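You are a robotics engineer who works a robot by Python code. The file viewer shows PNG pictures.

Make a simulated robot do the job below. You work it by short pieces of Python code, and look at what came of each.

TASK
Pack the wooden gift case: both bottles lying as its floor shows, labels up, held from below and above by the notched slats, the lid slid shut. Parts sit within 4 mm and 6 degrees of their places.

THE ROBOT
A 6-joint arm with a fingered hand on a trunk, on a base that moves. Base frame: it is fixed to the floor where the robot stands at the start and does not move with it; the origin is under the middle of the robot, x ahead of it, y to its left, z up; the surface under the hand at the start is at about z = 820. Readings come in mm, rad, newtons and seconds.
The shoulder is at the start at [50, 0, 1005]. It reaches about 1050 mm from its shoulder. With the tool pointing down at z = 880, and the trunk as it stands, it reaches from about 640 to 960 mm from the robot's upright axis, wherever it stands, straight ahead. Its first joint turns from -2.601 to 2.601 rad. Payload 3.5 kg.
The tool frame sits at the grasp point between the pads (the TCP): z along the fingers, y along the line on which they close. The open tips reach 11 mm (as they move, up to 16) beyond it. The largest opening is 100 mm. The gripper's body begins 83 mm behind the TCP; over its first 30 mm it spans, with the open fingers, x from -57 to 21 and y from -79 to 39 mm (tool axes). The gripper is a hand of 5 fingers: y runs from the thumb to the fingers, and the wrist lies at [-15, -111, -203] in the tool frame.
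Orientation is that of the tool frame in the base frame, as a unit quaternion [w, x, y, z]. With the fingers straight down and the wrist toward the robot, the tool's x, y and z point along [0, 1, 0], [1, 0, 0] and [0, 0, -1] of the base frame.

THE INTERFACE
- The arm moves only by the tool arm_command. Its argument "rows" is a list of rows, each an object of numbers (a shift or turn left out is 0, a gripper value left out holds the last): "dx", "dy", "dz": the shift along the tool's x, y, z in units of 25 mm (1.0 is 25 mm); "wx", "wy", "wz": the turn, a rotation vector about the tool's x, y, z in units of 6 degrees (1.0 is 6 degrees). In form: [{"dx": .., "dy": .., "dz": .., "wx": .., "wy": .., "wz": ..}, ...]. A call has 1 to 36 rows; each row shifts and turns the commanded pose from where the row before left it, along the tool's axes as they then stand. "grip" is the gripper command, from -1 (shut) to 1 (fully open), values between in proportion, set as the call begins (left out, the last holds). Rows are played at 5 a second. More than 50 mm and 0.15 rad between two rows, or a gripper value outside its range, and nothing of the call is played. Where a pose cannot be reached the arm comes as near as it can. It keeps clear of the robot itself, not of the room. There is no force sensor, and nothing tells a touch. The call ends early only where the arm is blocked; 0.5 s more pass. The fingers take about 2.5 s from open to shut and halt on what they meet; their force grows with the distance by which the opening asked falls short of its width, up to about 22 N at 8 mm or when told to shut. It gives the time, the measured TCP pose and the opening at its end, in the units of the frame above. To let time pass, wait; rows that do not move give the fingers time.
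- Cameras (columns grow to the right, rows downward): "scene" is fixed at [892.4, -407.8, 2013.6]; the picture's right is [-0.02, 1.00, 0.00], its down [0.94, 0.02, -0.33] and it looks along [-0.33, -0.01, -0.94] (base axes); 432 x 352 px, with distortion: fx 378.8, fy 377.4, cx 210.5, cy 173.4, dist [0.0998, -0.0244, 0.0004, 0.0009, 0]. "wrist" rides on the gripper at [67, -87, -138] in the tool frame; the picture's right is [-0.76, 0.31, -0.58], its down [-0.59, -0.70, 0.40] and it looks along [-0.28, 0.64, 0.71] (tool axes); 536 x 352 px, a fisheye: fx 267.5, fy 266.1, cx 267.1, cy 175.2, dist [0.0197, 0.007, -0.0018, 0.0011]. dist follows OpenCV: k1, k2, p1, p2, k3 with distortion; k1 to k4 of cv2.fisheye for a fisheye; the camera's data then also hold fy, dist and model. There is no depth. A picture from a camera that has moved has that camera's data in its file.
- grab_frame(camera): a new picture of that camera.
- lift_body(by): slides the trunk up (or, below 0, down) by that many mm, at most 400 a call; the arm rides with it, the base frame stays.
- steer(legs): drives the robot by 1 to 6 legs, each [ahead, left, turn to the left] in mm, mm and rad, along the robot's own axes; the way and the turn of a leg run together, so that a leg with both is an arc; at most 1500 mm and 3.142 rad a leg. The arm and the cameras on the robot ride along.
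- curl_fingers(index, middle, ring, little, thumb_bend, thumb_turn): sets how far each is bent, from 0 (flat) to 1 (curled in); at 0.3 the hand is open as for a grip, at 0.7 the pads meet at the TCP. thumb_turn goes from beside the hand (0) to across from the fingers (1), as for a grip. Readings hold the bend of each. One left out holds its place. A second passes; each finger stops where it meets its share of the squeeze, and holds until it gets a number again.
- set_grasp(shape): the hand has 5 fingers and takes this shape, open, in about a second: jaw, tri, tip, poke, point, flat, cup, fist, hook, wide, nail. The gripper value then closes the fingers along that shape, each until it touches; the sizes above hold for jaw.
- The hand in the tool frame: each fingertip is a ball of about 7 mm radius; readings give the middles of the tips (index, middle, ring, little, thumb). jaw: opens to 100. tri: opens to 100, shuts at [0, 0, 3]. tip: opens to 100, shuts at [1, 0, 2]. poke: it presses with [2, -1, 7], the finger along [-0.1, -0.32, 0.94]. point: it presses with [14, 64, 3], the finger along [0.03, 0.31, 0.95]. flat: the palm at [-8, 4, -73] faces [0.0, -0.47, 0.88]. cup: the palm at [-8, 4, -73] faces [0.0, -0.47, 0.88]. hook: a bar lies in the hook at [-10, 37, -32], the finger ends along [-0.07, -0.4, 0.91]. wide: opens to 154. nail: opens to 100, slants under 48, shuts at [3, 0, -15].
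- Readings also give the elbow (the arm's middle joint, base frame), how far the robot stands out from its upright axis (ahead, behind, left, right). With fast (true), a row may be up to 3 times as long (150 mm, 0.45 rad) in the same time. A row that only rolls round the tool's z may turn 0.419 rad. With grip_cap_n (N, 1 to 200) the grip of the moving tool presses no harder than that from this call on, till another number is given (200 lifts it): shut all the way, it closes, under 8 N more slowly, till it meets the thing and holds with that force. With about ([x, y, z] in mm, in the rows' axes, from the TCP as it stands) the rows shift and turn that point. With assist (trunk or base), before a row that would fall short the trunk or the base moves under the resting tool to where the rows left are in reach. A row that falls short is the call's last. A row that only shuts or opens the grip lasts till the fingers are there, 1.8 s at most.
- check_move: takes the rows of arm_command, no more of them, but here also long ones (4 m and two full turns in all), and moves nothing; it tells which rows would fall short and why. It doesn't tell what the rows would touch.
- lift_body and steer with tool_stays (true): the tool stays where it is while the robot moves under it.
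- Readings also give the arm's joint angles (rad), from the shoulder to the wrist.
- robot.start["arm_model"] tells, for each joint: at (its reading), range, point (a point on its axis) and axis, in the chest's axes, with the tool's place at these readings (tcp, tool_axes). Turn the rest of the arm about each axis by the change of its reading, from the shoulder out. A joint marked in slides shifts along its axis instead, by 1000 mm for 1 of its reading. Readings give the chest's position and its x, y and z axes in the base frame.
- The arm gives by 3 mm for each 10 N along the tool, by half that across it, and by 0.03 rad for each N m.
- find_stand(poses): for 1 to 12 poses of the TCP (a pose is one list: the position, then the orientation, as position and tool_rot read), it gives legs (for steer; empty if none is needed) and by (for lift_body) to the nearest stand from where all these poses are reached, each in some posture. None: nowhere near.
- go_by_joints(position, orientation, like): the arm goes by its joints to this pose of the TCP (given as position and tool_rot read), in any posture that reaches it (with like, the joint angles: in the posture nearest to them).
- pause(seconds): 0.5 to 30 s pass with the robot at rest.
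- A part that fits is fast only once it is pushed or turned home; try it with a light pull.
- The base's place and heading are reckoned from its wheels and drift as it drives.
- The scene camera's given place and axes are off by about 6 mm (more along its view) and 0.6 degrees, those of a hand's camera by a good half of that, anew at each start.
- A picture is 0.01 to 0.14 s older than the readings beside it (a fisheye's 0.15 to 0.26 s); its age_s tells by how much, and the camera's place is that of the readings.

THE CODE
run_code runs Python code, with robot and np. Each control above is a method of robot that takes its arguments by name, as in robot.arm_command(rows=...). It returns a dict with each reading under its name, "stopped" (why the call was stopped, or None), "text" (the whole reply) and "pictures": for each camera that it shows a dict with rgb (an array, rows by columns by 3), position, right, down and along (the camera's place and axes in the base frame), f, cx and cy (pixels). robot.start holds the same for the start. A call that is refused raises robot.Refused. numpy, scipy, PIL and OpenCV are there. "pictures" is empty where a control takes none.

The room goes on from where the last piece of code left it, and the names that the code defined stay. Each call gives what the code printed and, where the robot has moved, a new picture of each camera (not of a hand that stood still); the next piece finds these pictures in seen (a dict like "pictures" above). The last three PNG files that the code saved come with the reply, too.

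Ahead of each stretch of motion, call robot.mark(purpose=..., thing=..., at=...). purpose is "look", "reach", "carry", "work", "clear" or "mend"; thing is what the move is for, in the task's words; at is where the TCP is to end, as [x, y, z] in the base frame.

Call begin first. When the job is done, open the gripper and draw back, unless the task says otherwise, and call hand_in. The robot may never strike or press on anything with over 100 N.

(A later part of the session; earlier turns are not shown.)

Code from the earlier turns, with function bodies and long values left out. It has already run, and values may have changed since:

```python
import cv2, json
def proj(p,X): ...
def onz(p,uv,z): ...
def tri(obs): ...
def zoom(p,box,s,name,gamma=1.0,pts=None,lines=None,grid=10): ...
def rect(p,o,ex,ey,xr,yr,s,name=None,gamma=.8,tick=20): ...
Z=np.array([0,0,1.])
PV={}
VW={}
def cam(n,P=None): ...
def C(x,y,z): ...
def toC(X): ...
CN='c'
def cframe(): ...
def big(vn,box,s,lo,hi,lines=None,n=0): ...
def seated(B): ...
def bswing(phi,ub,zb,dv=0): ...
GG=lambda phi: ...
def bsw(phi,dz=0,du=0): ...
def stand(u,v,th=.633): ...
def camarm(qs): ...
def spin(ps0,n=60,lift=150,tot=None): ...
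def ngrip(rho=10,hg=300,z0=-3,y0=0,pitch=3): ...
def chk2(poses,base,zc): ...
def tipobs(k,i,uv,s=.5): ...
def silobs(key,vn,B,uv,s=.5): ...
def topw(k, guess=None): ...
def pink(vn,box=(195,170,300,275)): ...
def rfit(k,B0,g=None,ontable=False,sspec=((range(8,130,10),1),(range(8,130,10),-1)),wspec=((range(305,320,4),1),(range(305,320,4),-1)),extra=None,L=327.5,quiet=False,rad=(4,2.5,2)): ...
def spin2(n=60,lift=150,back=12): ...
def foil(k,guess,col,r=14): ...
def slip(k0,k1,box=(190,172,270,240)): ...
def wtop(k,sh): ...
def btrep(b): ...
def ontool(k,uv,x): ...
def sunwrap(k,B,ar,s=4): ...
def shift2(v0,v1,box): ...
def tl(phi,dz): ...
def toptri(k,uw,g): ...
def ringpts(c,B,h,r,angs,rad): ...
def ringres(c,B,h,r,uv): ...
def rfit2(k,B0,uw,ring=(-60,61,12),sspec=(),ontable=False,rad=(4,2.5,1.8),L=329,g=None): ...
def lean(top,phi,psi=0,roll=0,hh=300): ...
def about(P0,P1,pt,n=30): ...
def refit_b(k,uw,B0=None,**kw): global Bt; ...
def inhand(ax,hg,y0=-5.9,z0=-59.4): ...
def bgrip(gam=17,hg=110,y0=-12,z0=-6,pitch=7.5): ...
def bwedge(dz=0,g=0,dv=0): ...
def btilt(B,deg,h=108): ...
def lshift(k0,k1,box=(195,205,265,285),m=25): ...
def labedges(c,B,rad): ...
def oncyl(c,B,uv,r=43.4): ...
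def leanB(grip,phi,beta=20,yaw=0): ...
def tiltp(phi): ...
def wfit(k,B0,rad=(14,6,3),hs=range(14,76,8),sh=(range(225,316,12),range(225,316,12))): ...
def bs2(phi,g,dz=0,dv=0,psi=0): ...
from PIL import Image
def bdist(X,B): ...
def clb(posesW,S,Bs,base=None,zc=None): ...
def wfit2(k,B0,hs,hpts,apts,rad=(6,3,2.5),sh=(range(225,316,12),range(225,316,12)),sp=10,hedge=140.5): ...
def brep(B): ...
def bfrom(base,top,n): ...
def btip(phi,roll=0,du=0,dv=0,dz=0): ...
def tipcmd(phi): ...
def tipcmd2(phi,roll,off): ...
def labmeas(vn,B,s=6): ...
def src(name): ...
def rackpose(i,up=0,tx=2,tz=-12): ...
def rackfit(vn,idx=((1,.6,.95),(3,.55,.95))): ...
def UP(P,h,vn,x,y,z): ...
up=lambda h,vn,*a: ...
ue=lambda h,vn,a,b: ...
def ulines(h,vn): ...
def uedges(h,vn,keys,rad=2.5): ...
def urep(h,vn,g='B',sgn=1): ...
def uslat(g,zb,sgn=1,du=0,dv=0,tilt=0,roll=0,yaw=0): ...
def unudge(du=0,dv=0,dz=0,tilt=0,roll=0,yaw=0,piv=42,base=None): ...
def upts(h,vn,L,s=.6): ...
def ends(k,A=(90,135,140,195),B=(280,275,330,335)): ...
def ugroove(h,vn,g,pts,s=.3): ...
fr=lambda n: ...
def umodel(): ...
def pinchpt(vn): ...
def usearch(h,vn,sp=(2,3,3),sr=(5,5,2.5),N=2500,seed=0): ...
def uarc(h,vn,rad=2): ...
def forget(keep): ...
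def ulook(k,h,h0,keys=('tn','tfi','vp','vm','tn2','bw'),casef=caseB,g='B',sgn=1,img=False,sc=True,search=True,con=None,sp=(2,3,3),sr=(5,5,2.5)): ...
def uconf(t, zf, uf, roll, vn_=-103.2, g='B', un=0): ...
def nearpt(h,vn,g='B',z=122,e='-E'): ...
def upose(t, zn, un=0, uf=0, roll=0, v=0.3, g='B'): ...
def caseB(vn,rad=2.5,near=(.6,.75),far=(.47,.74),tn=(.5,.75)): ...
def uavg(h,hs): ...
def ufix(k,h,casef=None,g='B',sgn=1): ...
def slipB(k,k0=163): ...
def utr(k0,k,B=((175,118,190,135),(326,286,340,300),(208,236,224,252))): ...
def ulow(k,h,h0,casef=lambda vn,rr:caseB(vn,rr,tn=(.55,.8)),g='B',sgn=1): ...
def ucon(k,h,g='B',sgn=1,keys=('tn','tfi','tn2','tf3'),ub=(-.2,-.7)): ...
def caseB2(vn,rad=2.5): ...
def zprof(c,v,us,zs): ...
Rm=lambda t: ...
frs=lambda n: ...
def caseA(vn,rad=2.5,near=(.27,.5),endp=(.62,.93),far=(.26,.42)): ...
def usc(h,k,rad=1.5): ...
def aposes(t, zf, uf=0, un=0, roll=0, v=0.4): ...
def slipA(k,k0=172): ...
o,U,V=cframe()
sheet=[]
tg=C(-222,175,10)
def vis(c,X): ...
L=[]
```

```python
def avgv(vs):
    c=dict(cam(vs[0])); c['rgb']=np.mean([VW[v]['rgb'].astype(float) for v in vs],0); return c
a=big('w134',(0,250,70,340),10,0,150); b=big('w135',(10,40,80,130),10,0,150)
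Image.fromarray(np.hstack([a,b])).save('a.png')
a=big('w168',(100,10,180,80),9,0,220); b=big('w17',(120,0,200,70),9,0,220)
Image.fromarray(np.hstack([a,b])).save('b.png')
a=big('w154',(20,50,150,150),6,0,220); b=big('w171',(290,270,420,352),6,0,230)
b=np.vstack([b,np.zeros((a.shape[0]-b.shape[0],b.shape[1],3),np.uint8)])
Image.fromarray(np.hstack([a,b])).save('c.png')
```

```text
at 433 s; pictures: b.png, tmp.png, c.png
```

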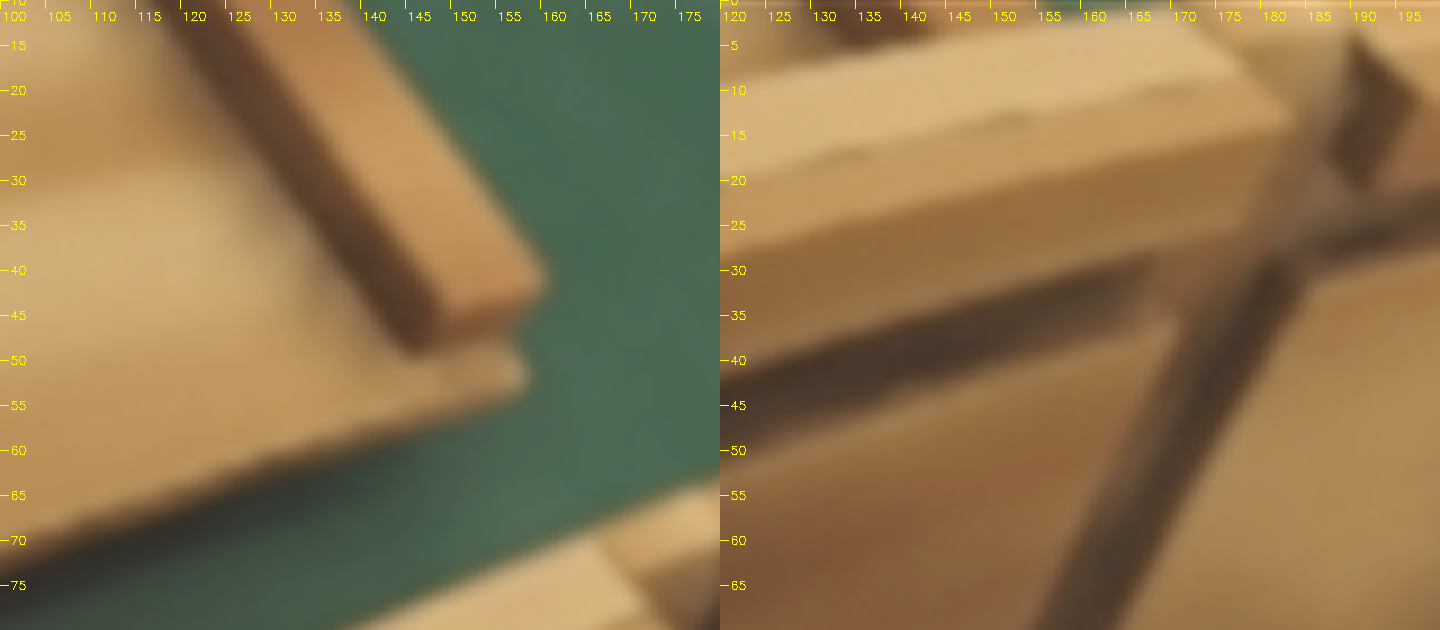

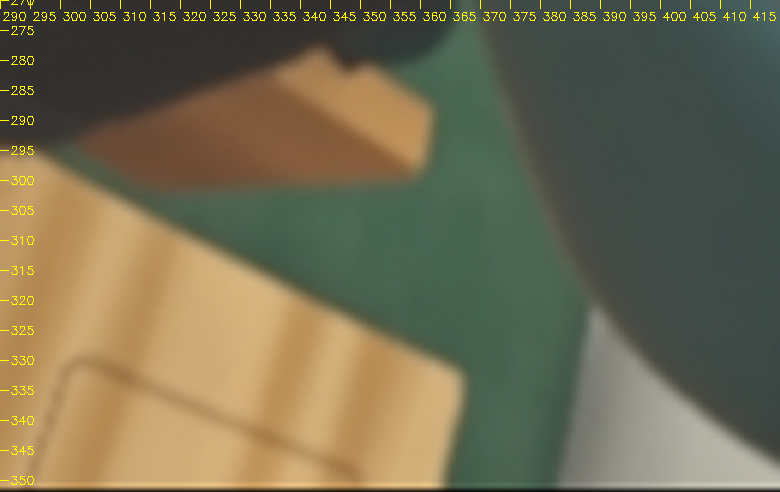

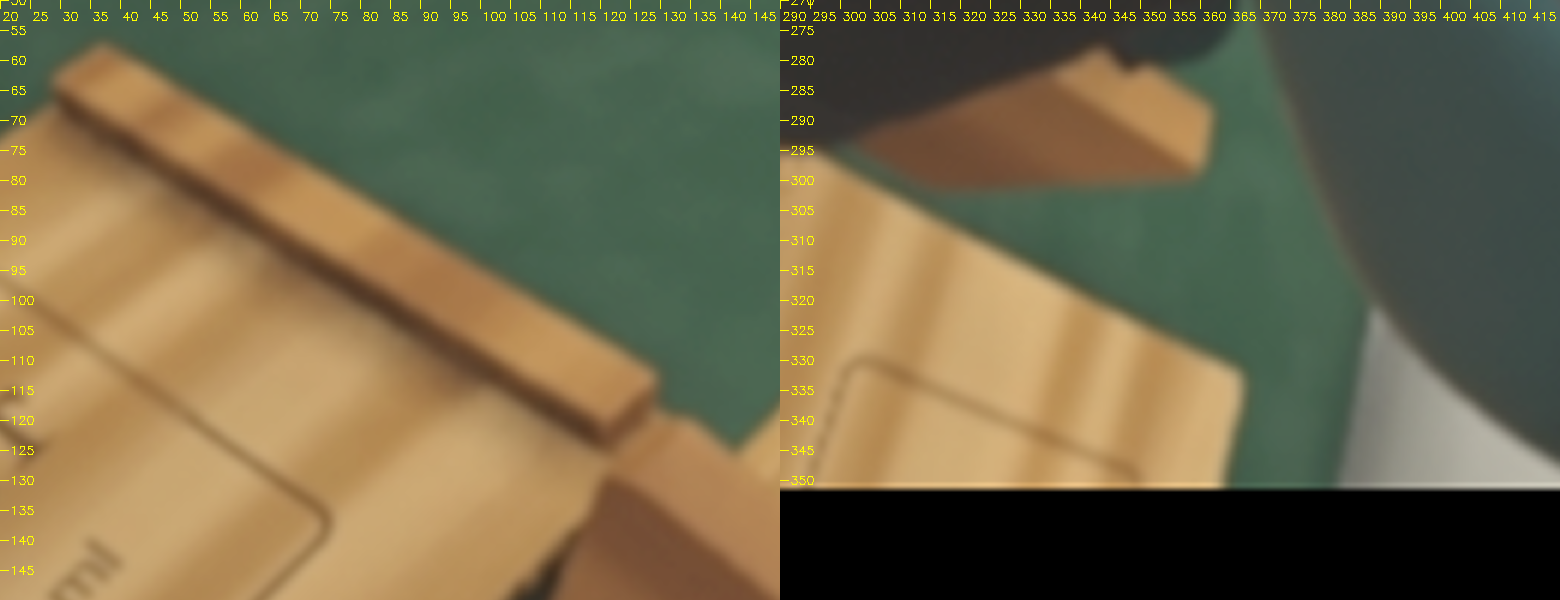

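View a.png

```text
The path a.png is not an absolute path, it should start with `/`. Maybe you meant /a.png?
```

```python
import os; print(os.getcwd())
a=big('w134',(0,250,70,340),10,0,150); b=big('w135',(10,40,80,130),10,0,150)
Image.fromarray(np.hstack([a,b])).save('a.png')
for n in ['oedge','resid','dark','held','g3']:
    try: print(src(n))
    except Exception as e: print(n,e)
```

```text
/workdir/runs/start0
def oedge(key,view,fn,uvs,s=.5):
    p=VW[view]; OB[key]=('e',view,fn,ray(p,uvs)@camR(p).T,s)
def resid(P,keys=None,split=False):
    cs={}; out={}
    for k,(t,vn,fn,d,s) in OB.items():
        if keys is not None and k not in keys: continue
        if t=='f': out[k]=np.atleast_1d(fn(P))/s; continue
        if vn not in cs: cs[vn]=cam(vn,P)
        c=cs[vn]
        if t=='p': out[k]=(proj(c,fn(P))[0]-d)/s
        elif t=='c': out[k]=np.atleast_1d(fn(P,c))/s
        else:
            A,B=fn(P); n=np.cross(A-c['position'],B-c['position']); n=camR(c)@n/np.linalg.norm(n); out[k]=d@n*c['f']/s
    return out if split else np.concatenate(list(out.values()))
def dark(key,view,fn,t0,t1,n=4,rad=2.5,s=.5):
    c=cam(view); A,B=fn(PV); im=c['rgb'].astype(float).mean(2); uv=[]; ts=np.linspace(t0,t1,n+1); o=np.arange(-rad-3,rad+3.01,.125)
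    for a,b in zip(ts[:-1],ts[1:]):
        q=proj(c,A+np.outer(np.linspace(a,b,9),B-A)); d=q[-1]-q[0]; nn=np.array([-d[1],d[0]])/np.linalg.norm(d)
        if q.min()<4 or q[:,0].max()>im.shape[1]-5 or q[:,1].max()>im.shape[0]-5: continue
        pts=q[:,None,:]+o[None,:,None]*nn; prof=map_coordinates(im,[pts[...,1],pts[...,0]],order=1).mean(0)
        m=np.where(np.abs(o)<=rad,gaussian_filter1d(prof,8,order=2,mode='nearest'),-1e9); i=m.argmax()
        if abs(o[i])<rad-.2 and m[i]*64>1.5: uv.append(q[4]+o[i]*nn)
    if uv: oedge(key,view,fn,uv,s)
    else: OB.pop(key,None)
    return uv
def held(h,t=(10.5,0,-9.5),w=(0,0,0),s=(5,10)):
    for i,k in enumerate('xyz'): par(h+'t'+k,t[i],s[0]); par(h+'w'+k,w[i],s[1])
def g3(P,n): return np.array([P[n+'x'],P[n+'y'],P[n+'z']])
at 433 s; pictures: tmp.png, a.png
```

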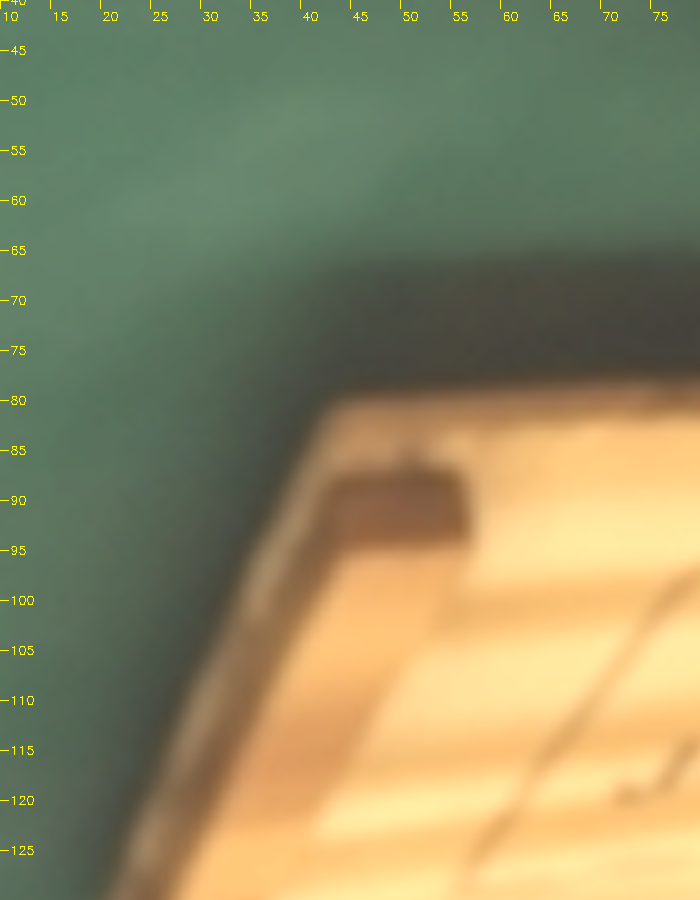

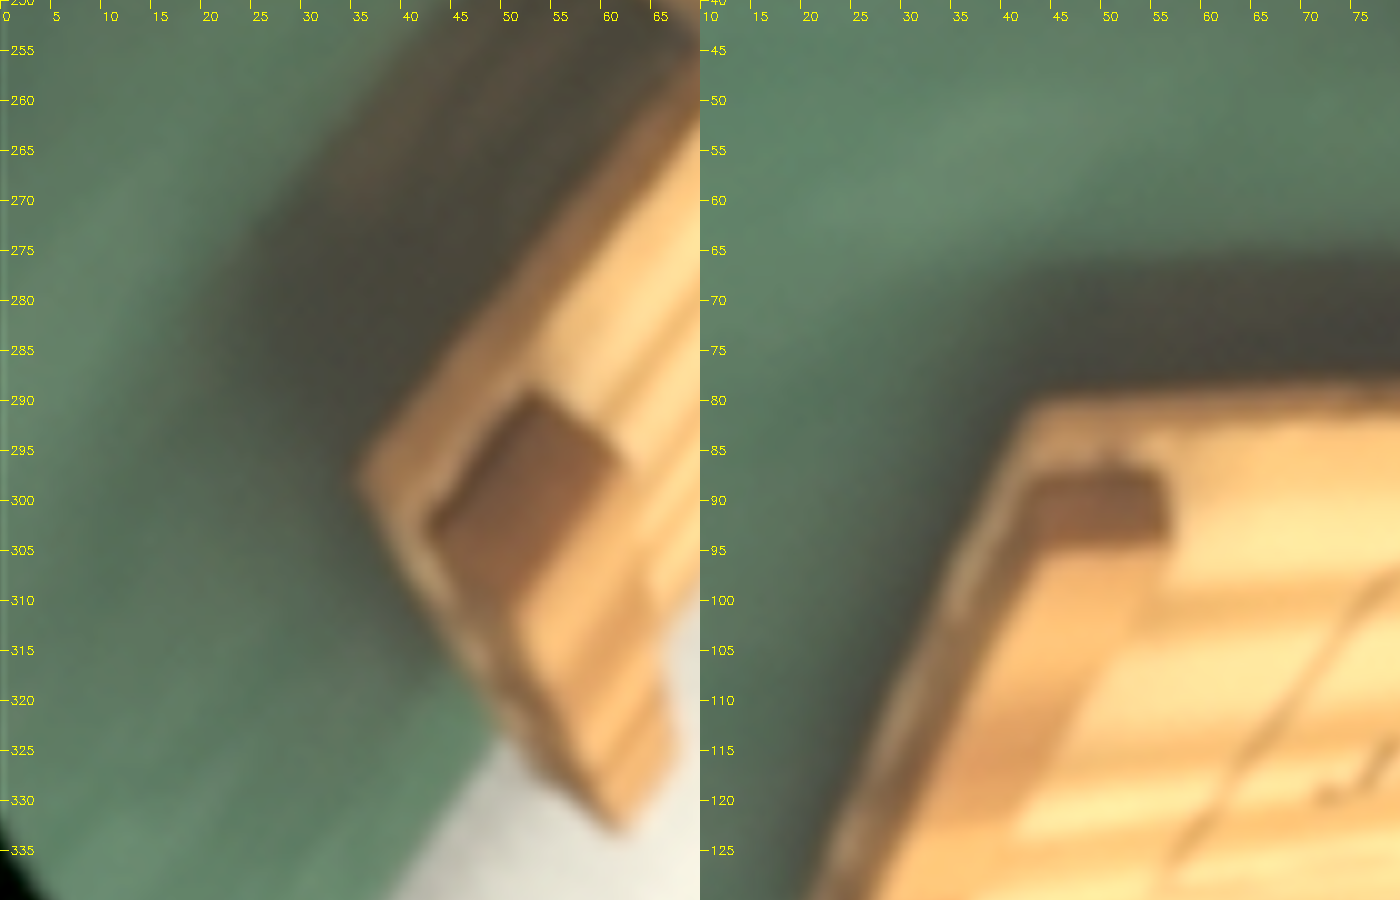

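```python
def T_(obs):
    X,e=tri([(cam(v),np.array(q,float)) for v,q in obs]); print(toC(X).round(1),e); return X
print('batten top back near'); T_([('w135',(44.3,94.7)),('w134',(52,310)),('w168',(160.8,41)),('w154',(130,113))])
print('batten top front near'); T_([('w135',(57.3,94.2)),('w134',(62.7,296.3)),('w168',(149.5,44)),('w154',(121.5,121))])
print('batten bottom front near'); T_([('w135',(56.2,86.6)),('w134',(53.2,288.7)),('w168',(145.5,50)),('w154',(121,125))])
print('batten bottom back near'); T_([('w135',(42.7,87.3)),('w134',(42.5,302.8))])
print('lid bottom back near'); T_([('w135',(42.5,80)),('w134',(35.5,297.5)),('w168',(158,54))])
print('far top back'); T_([('w134',(62,333.8)),('w154',(38,57))])
print('far top front'); T_([('w134',(68,326)),('w154',(29.2,63.5))])
print(toC(onz(cam('w171'),np.array([[367.5,332.5]]),C(0,0,0)[2]+6)),toC(onz(cam('w171'),np.array([[367.5,332.5]]),C(0,0,0)[2]+26)))
zoom(cam('w134'),(0,120,200,352),5,'a.png',0.5,grid=20)
zoom(cam('w135'),(0,20,220,200),5,'b.png',0.5,grid=20)
```

```text
batten top back near
[-215.7  177.6   37.7] [array([-0. ,  0.2]), array([0.1, 0.3]), array([-0.2,  0.8]), array([-0.2, -0.3])]
batten top front near
[-199.4  178.3   37.8] [array([-0. , -0.6]), array([ 0.2, -0.7]), array([0.4, 0.1]), array([-0.3, -0.8])]
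batten bottom front near
[-199.5  178.7   28.1] [array([-0.5, -0.3]), array([0.8, 0. ]), array([-0. , -0.3]), array([0.1, 0.3])]
batten bottom back near
[-215.6  178.9   27.5] [array([-0.1, -0.1]), array([ 0.2, -0. ])]
lid bottom back near
[-216.9  171.3   22.4] [array([-0.1, -0. ]), array([0.4, 0.8]), array([-0.4,  0.5])]
far top back
[-221.4  370.5   38.3] [array([0. , 0.1]), array([-0.1,  0.1])]
far top front
[-205.1  370.6   38.3] [array([-0.2, -0.9]), array([ 0.4, -0.9])]
[[141.5  420.79   6.  ]] [[134.86 392.68  26.  ]]
at 433 s; pictures: a.png, b.png
```

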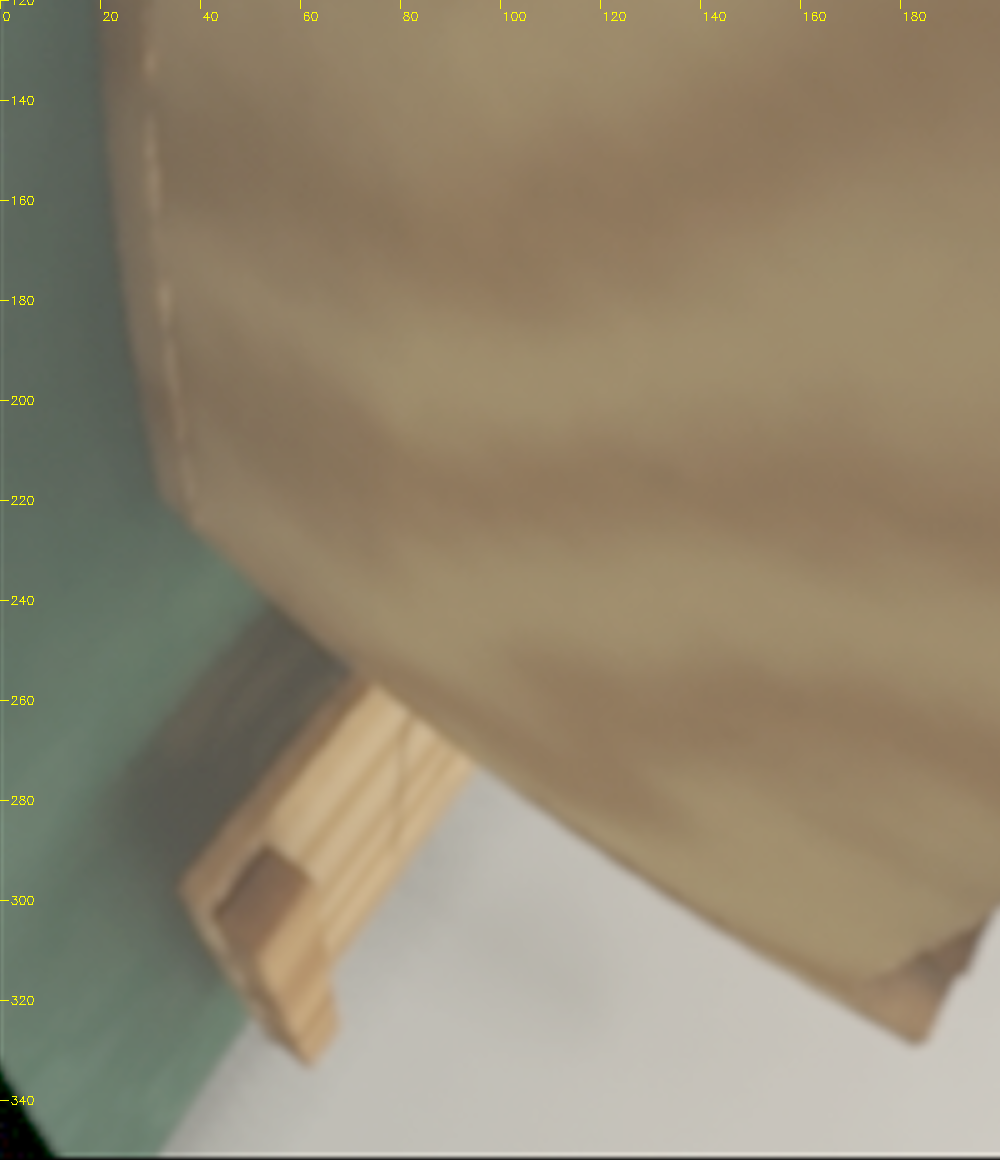

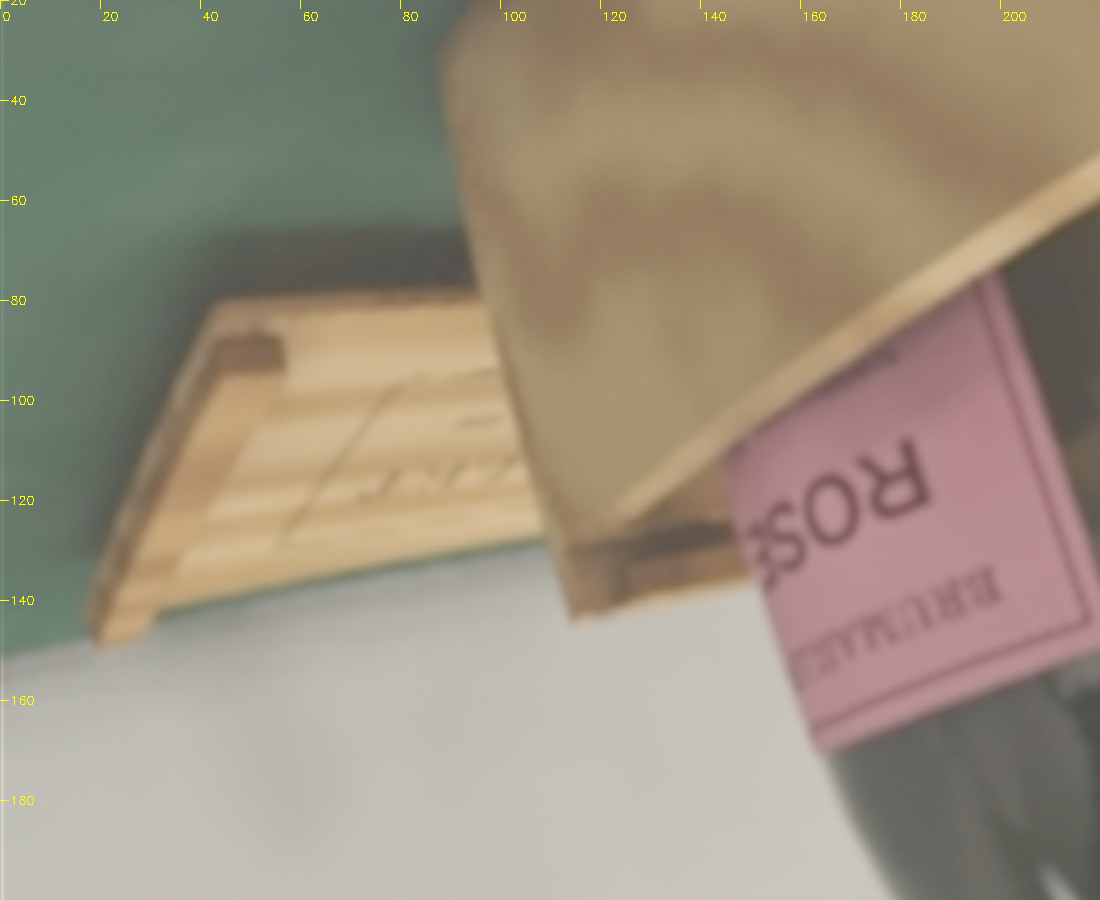

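```python
L=[]
for vn in VW:
    if vn[0]!='w': continue
    try: c=cam(vn)
    except Exception as e: continue
    cc=toC(c['position'])
    for nm,t in (('near',C(-40,178,12)),('back',C(-218,275,12)),('front',C(135,285,12)),('nearF',C(110,182,12))):
        q=vis(c,t)
        if q is not None:
            d=t-c['position']; el=np.degrees(np.arcsin(-d[2]/np.linalg.norm(d)))
            if el<32: L.append((vn,nm,q.round(0).tolist(),cc.round(0).tolist(),round(el)))
seenv=set()
for l in L:
    key=(l[1],tuple(np.round(np.array(l[3])/40)))
    if key in seenv: continue
    seenv.add(key); print(l)
```

```text
('w2', 'near', [406.0, 290.0], [612.0, -102.0, 358.0], 26)
('w2', 'back', [430.0, 279.0], [612.0, -102.0, 358.0], 21)
('w2', 'front', [375.0, 228.0], [612.0, -102.0, 358.0], 29)
('w2', 'nearF', [377.0, 269.0], [612.0, -102.0, 358.0], 31)
('w3', 'near', [452.0, 281.0], [630.0, -102.0, 226.0], 16)
('w3', 'back', [468.0, 270.0], [630.0, -102.0, 226.0], 13)
('w3', 'front', [423.0, 213.0], [630.0, -102.0, 226.0], 19)
('w3', 'nearF', [430.0, 257.0], [630.0, -102.0, 226.0], 20)
('w4', 'near', [465.0, 277.0], [630.0, -103.0, 189.0], 14)
('w4', 'back', [478.0, 267.0], [630.0, -103.0, 189.0], 11)
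('w4', 'front', [437.0, 208.0], [630.0, -103.0, 189.0], 16)
('w4', 'nearF', [445.0, 253.0], [630.0, -103.0, 189.0], 17)
('w5', 'near', [439.0, 283.0], [628.0, -102.0, 263.0], 19)
('w5', 'back', [457.0, 272.0], [628.0, -102.0, 263.0], 15)
('w5', 'front', [409.0, 218.0], [628.0, -102.0, 263.0], 22)
('w5', 'nearF', [415.0, 260.0], [628.0, -102.0, 263.0], 23)
('w19', 'near', [455.0, 312.0], [633.0, -18.0, 222.0], 17)
('w19', 'back', [471.0, 295.0], [633.0, -18.0, 222.0], 13)
('w19', 'front', [427.0, 245.0], [633.0, -18.0, 222.0], 20)
('w19', 'nearF', [433.0, 293.0], [633.0, -18.0, 222.0], 21)
('w20', 'near', [468.0, 309.0], [630.0, -19.0, 187.0], 14)
('w20', 'back', [481.0, 291.0], [630.0, -19.0, 187.0], 11)
('w20', 'front', [441.0, 239.0], [630.0, -19.0, 187.0], 17)
('w20', 'nearF', [448.0, 289.0], [630.0, -19.0, 187.0], 17)
('w21', 'near', [432.0, 315.0], [625.0, -17.0, 281.0], 21)
('w21', 'back', [453.0, 298.0], [625.0, -17.0, 281.0], 17)
('w21', 'front', [402.0, 251.0], [625.0, -17.0, 281.0], 25)
('w21', 'nearF', [406.0, 297.0], [625.0, -17.0, 281.0], 26)
('w26', 'front', [395.0, 318.0], [17.0, -57.0, 177.0], 25)
('w39', 'front', [367.0, 325.0], [14.0, -62.0, 227.0], 30)
('w40', 'front', [374.0, 324.0], [14.0, -66.0, 203.0], 27)
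('w41', 'front', [386.0, 324.0], [14.0, -71.0, 176.0], 24)
('w41', 'nearF', [348.0, 316.0], [14.0, -71.0, 176.0], 31)
('w69', 'near', [238.0, 309.0], [612.0, 87.0, 393.0], 30)
('w69', 'back', [203.0, 314.0], [612.0, 87.0, 393.0], 24)
('w70', 'back', [210.0, 312.0], [540.0, 137.0, 377.0], 25)
('w71', 'back', [215.0, 312.0], [512.0, 147.0, 378.0], 26)
('w72', 'back', [219.0, 315.0], [513.0, 147.0, 392.0], 27)
('w76', 'near', [249.0, 305.0], [554.0, 131.0, 376.0], 31)
('w83', 'back', [219.0, 325.0], [494.0, 177.0, 393.0], 28)
('w130', 'front', [186.0, 140.0], [-200.0, -89.0, 257.0], 26)
('w130', 'nearF', [205.0, 108.0], [-200.0, -89.0, 257.0], 31)
('w131', 'near', [140.0, 173.0], [-216.0, -72.0, 116.0], 19)
('w131', 'back', [18.0, 285.0], [-216.0, -72.0, 116.0], 17)
('w131', 'front', [194.0, 169.0], [-216.0, -72.0, 116.0], 12)
('w131', 'nearF', [212.0, 137.0], [-216.0, -72.0, 116.0], 14)
('w132', 'near', [134.0, 169.0], [-234.0, -74.0, 80.0], 12)
('w132', 'back', [38.0, 309.0], [-234.0, -74.0, 80.0], 11)
('w132', 'front', [174.0, 151.0], [-234.0, -74.0, 80.0], 8)
('w132', 'nearF', [190.0, 119.0], [-234.0, -74.0, 80.0], 9)
('w135', 'near', [155.0, 71.0], [-311.0, -114.0, 173.0], 22)
('w135', 'back', [25.0, 110.0], [-311.0, -114.0, 173.0], 22)
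('w135', 'front', [188.0, 95.0], [-311.0, -114.0, 173.0], 15)
('w135', 'nearF', [214.0, 75.0], [-311.0, -114.0, 173.0], 17)
('w139', 'back', [434.0, 244.0], [185.0, -56.0, 229.0], 23)
('w140', 'near', [374.0, 241.0], [207.0, -59.0, 181.0], 26)
('w140', 'back', [423.0, 244.0], [207.0, -59.0, 181.0], 17)
('w140', 'front', [290.0, 123.0], [207.0, -59.0, 181.0], 26)
('w141', 'near', [374.0, 239.0], [206.0, -59.0, 180.0], 26)
('w141', 'back', [423.0, 242.0], [206.0, -59.0, 180.0], 17)
('w141', 'front', [290.0, 121.0], [206.0, -59.0, 180.0], 26)
('w142', 'near', [453.0, 296.0], [637.0, -57.0, 226.0], 17)
('w142', 'back', [469.0, 281.0], [637.0, -57.0, 226.0], 13)
('w142', 'front', [425.0, 229.0], [637.0, -57.0, 226.0], 19)
('w142', 'nearF', [431.0, 275.0], [637.0, -57.0, 226.0], 20)
('w143', 'near', [468.0, 295.0], [638.0, -60.0, 188.0], 14)
('w143', 'back', [481.0, 281.0], [638.0, -60.0, 188.0], 11)
('w143', 'front', [441.0, 226.0], [638.0, -60.0, 188.0], 16)
('w143', 'nearF', [448.0, 273.0], [638.0, -60.0, 188.0], 17)
('w169', 'near', [456.0, 327.0], [637.0, 24.0, 221.0], 17)
('w169', 'back', [473.0, 306.0], [637.0, 24.0, 221.0], 13)
('w169', 'front', [429.0, 261.0], [637.0, 24.0, 221.0], 20)
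('w169', 'nearF', [434.0, 312.0], [637.0, 24.0, 221.0], 21)
('w182', 'front', [372.0, 323.0], [27.0, -70.0, 239.0], 31)
at 433 s; pictures: none, as the robot has not moved
```

```python
def enh(c,lo,hi):
    c=dict(c); c['rgb']=np.clip((c['rgb'].astype(float)-lo)/(hi-lo)*255,0,255); return c
la=np.radians(1.7); LU=np.cos(la)*U+np.sin(la)*V; LV=np.cross(LU,Z)*np.sign(np.cross(LU,Z)@V)
o0=C(-216.9,171.3,0)
rows=[]
for vs in (['w132'],['w133'],['w134'],['w131'],['w135']):
    c=enh(avgv(vs),0,80); rows.append(rect(c,o0,LU,-Z,(-40,110),(-45,20),4.5,gamma=.8,tick=20))
c=enh(cam('w130'),0,80); rows.append(rect(c,o0,LU,-Z,(-40,110),(-45,20),4.5,gamma=.8,tick=20))
Image.fromarray(np.vstack([np.hstack(rows[:2]),np.hstack(rows[2:4]),np.hstack(rows[4:6])])).save('a.png')
sheet=[]
for k in (0,1,7,16,26,41,62,64,69,71,76,83,84,85,86,87,129,130,131,138):
    vn='w%d'%k
    if vn in VW:
        im=cv2.resize((255*(VW[vn]['rgb']/255.)**.7).astype(np.uint8),(402,264)); cv2.putText(im,vn,(5,15),0,.5,(255,255,0),1); sheet.append(im)
while len(sheet)%4: sheet.append(np.zeros_like(sheet[0]))
Image.fromarray(np.vstack([np.hstack(sheet[i:i+4]) for i in range(0,len(sheet),4)])).save('b.png')
```

```text
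at 433 s; pictures: a.png, b.png
```

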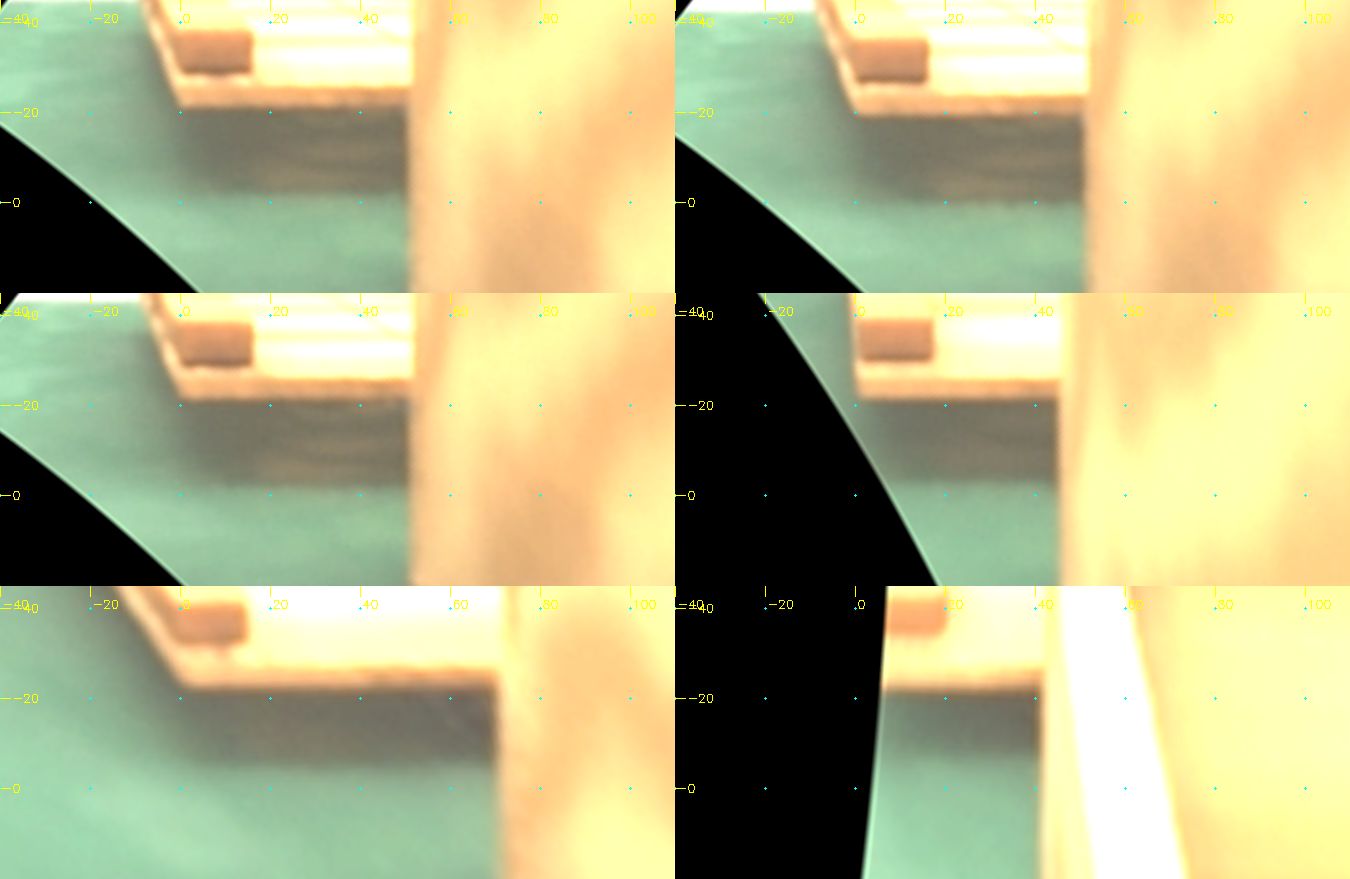

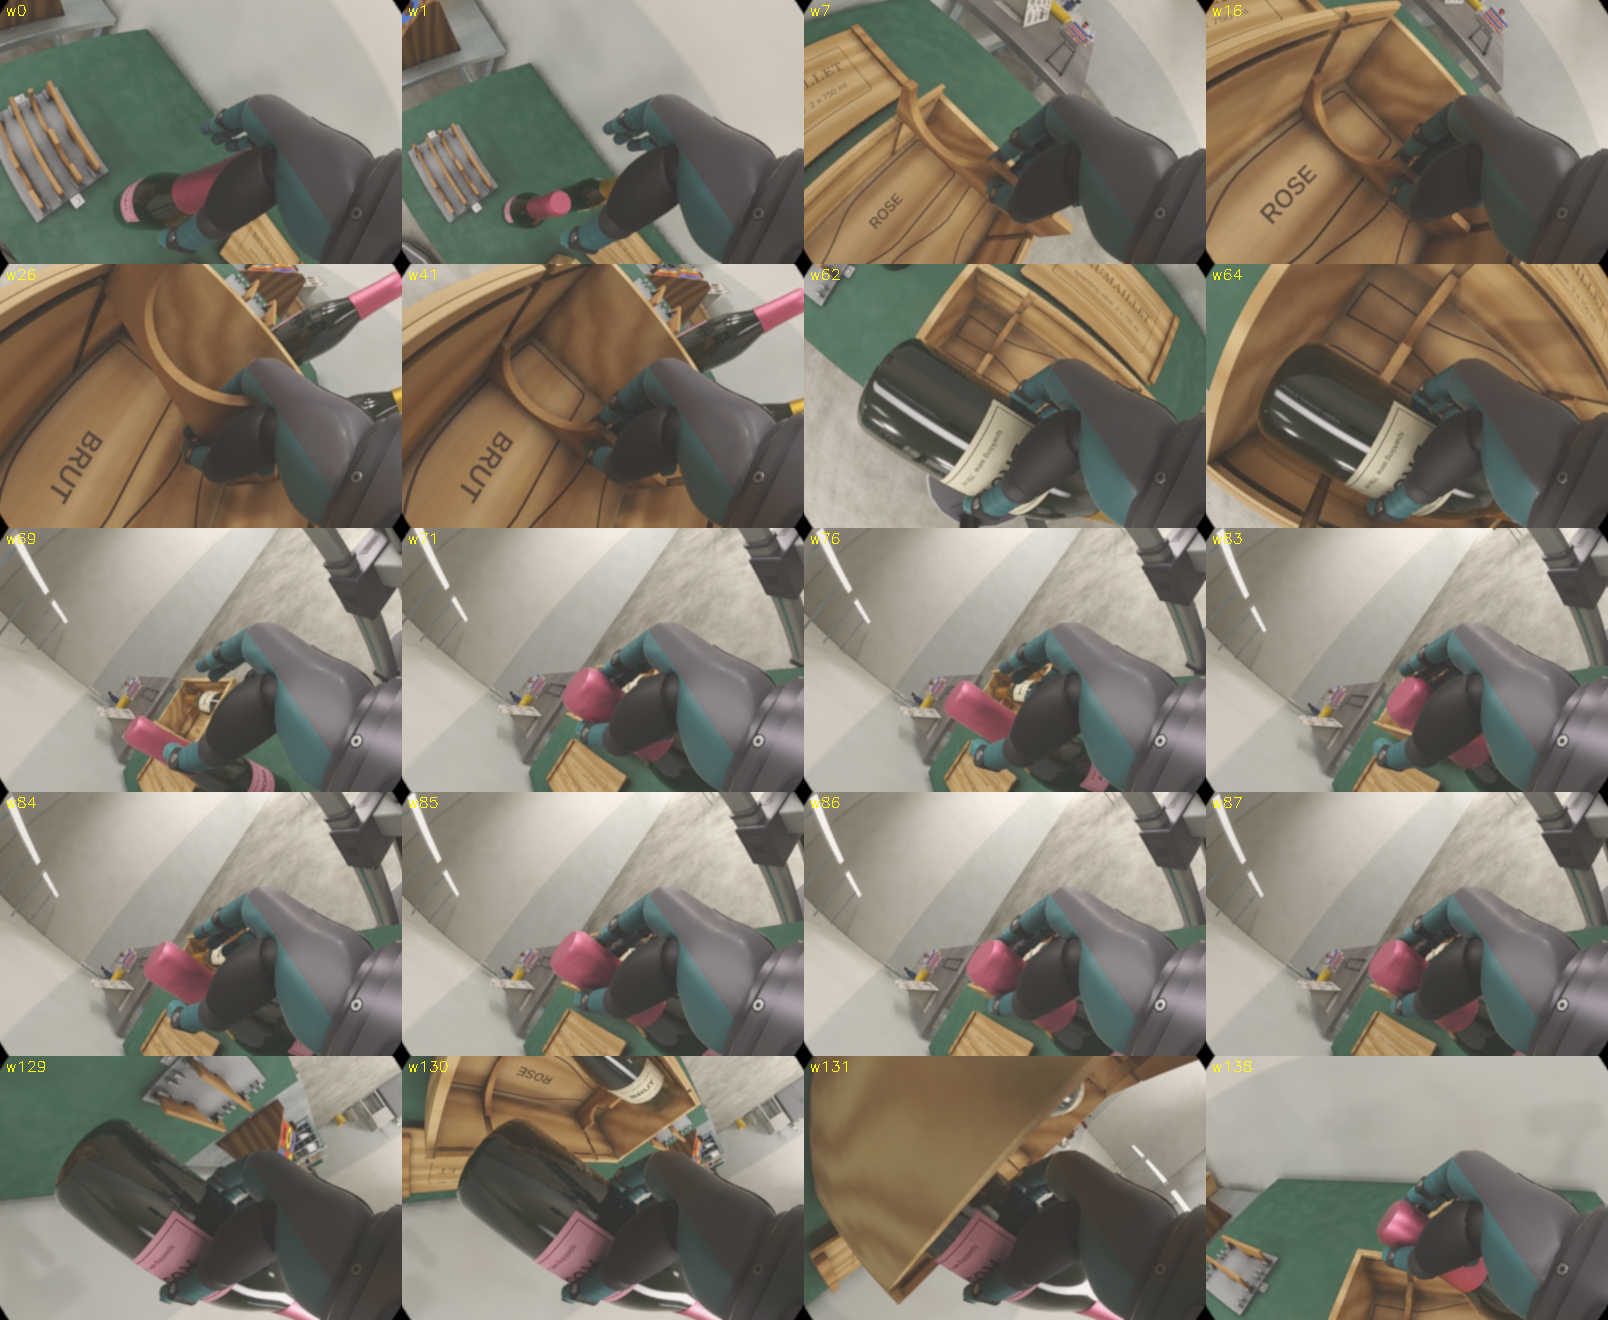

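```python
L=[]
tf=C(131,285,12)
for vn in VW:
    if vn[0]!='w': continue
    try: c=cam(vn)
    except Exception as e: continue
    cc=toC(c['position']); q=vis(c,tf)
    if q is not None and cc[0]>180:
        L.append((vn,q.round(0).tolist(),cc.round(0).tolist(),round(np.degrees(np.arctan2(cc[2]-12,cc[0]-131)))))
print(len(L)); 
for l in L:
    if l[1][0]<300: print(l)
```

```text
43
('w1', [260.0, 303.0], [423.0, -2.0, 614.0], 64)
('w139', [284.0, 147.0], [185.0, -56.0, 229.0], 76)
('w140', [292.0, 125.0], [207.0, -59.0, 181.0], 66)
('w141', [292.0, 122.0], [206.0, -59.0, 180.0], 66)
at 433 s; pictures: none, as the robot has not moved
```

```python
for k in (69,70,71,72,76,83,84,86):
    c=cam('w%d'%k); print(k,toC(c['position']).round(0),proj(c,np.array([C(135,182,22),C(130,388,22),C(-217,171,22)])).round(0).tolist())
rows=[]
c=enh(cam('w135'),0,90); rows.append(rect(c,o0,LV,-Z,(-30,230),(-50,40),4,gamma=.8,tick=20))
c=enh(cam('w134'),0,90); rows.append(rect(c,o0,LV,-Z,(-30,230),(-50,40),4,gamma=.8,tick=20))
Image.fromarray(np.vstack(rows)).save('a.png')
a=big('w139',(240,100,330,190),8,0,160); b=big('w140',(250,80,340,170),8,0,160)
Image.fromarray(np.hstack([a,b])).save('b.png')
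a=big('w84',(150,260,310,352),8,0,160); Image.fromarray(a).save('c.png')
```

```text
69 [612.  87. 393.] [[265.0, 336.0], [217.0, 406.0], [217.0, 287.0]]
70 [540. 137. 377.] [[287.0, 330.0], [233.0, 413.0], [225.0, 282.0]]
71 [512. 147. 378.] [[299.0, 331.0], [242.0, 417.0], [231.0, 282.0]]
72 [513. 147. 392.] [[304.0, 333.0], [248.0, 419.0], [235.0, 284.0]]
76 [554. 131. 376.] [[283.0, 331.0], [229.0, 411.0], [224.0, 283.0]]
83 [494. 177. 393.] [[312.0, 339.0], [256.0, 430.0], [234.0, 294.0]]
84 [531. 165. 373.] [[291.0, 332.0], [239.0, 421.0], [223.0, 290.0]]
86 [503. 175. 390.] [[307.0, 335.0], [254.0, 427.0], [231.0, 292.0]]
at 433 s; pictures: b.png, tmp.png, c.png
```

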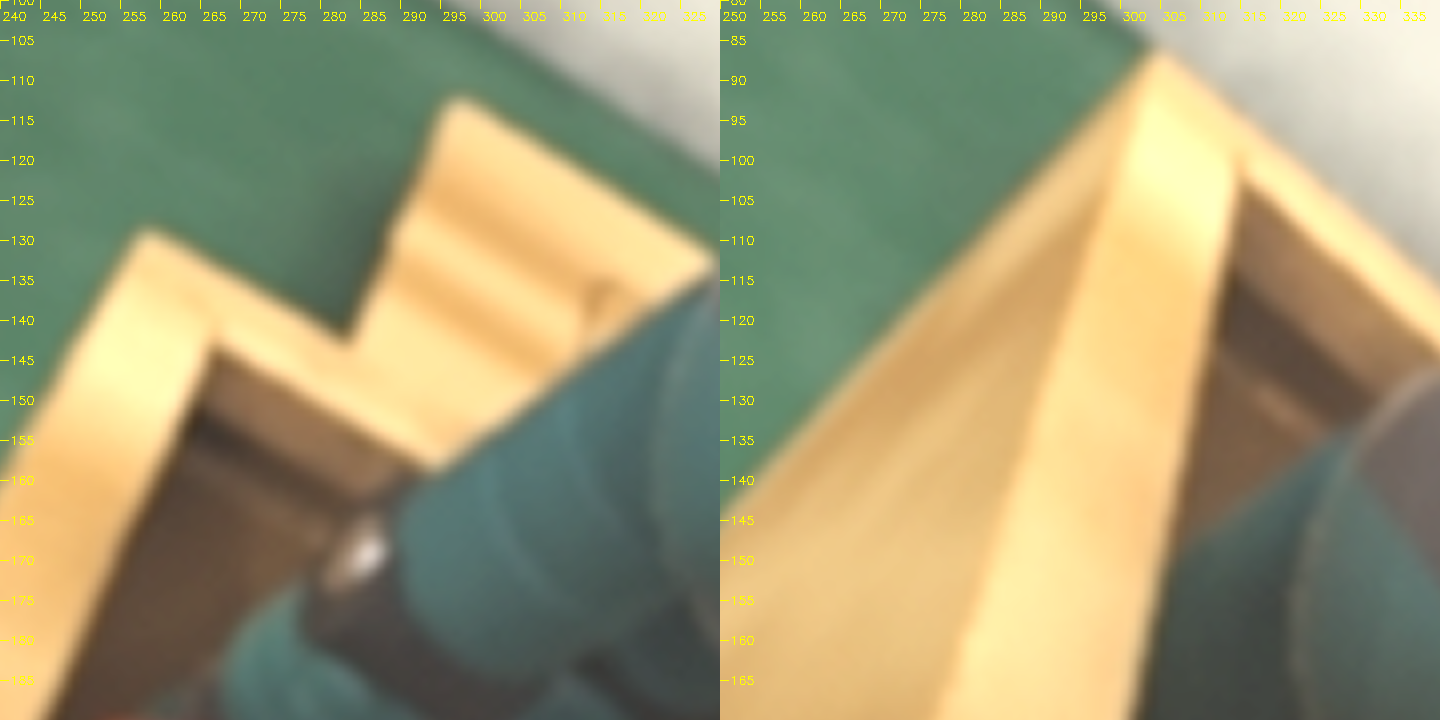

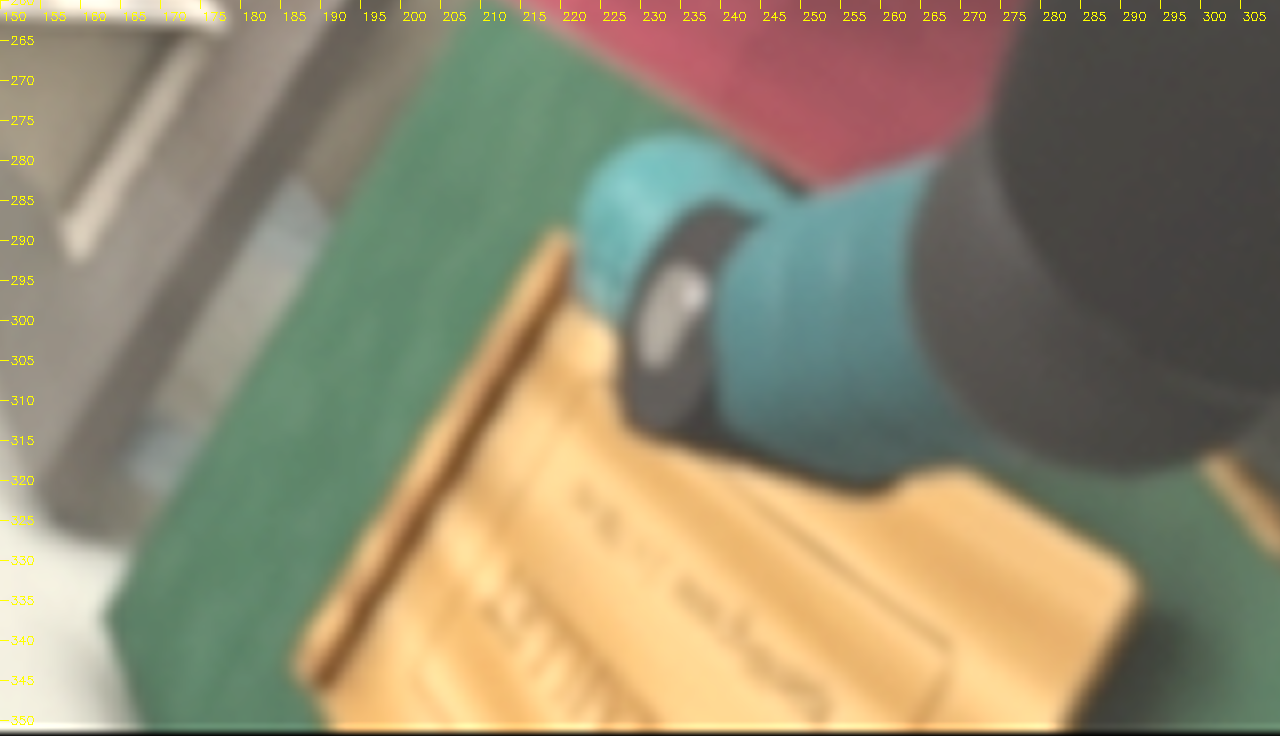

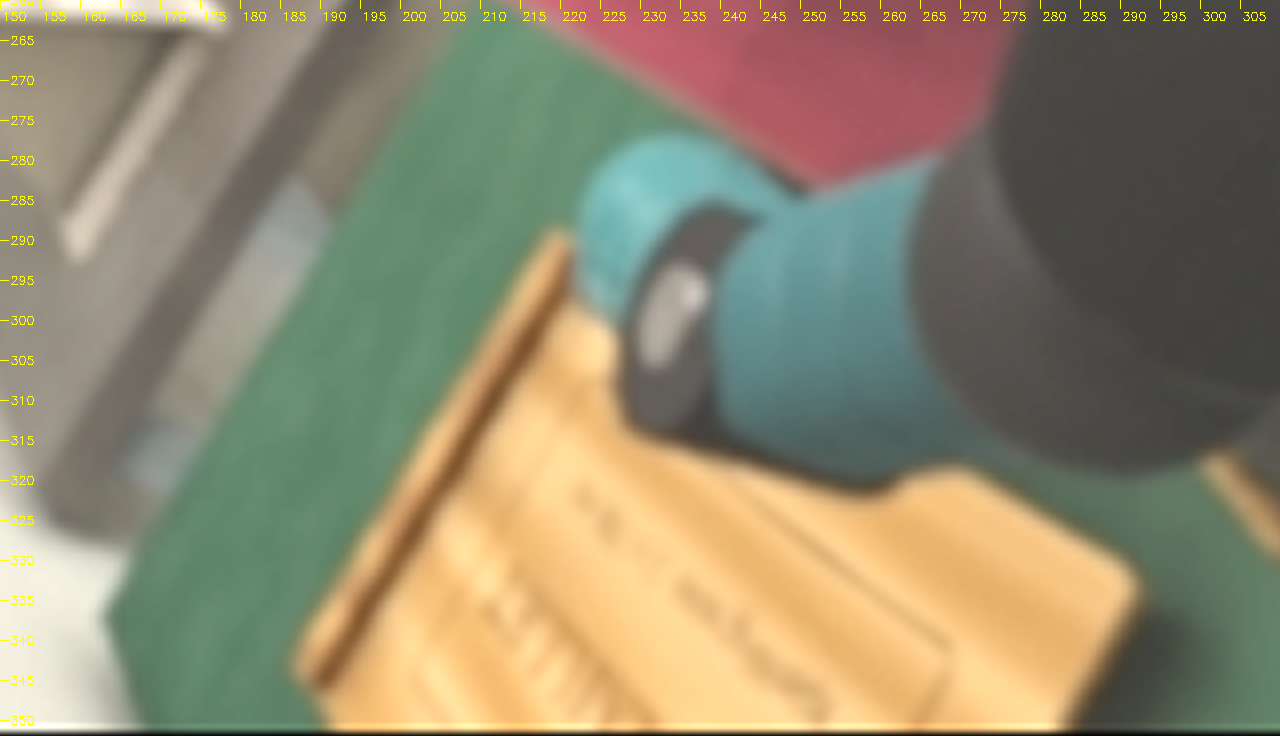

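```python
a=big('w135',(100,105,160,150),12,0,200); b=big('w134',(160,290,220,335),12,0,130)
e1=np.hstack([a,b])
a=big('w168',(160,10,230,70),10,0,230); b=big('w17',(190,-5,290,55),7,0,230)
b=np.vstack([b,np.zeros((a.shape[0]-b.shape[0],b.shape[1],3),np.uint8)]); e2=np.hstack([a,b])
Image.fromarray(np.vstack(rows)).save('a.png'); Image.fromarray(e1).save('b.png'); Image.fromarray(e2).save('c.png')
```

```text
at 433 s; pictures: a.png, b.png, c.png
```

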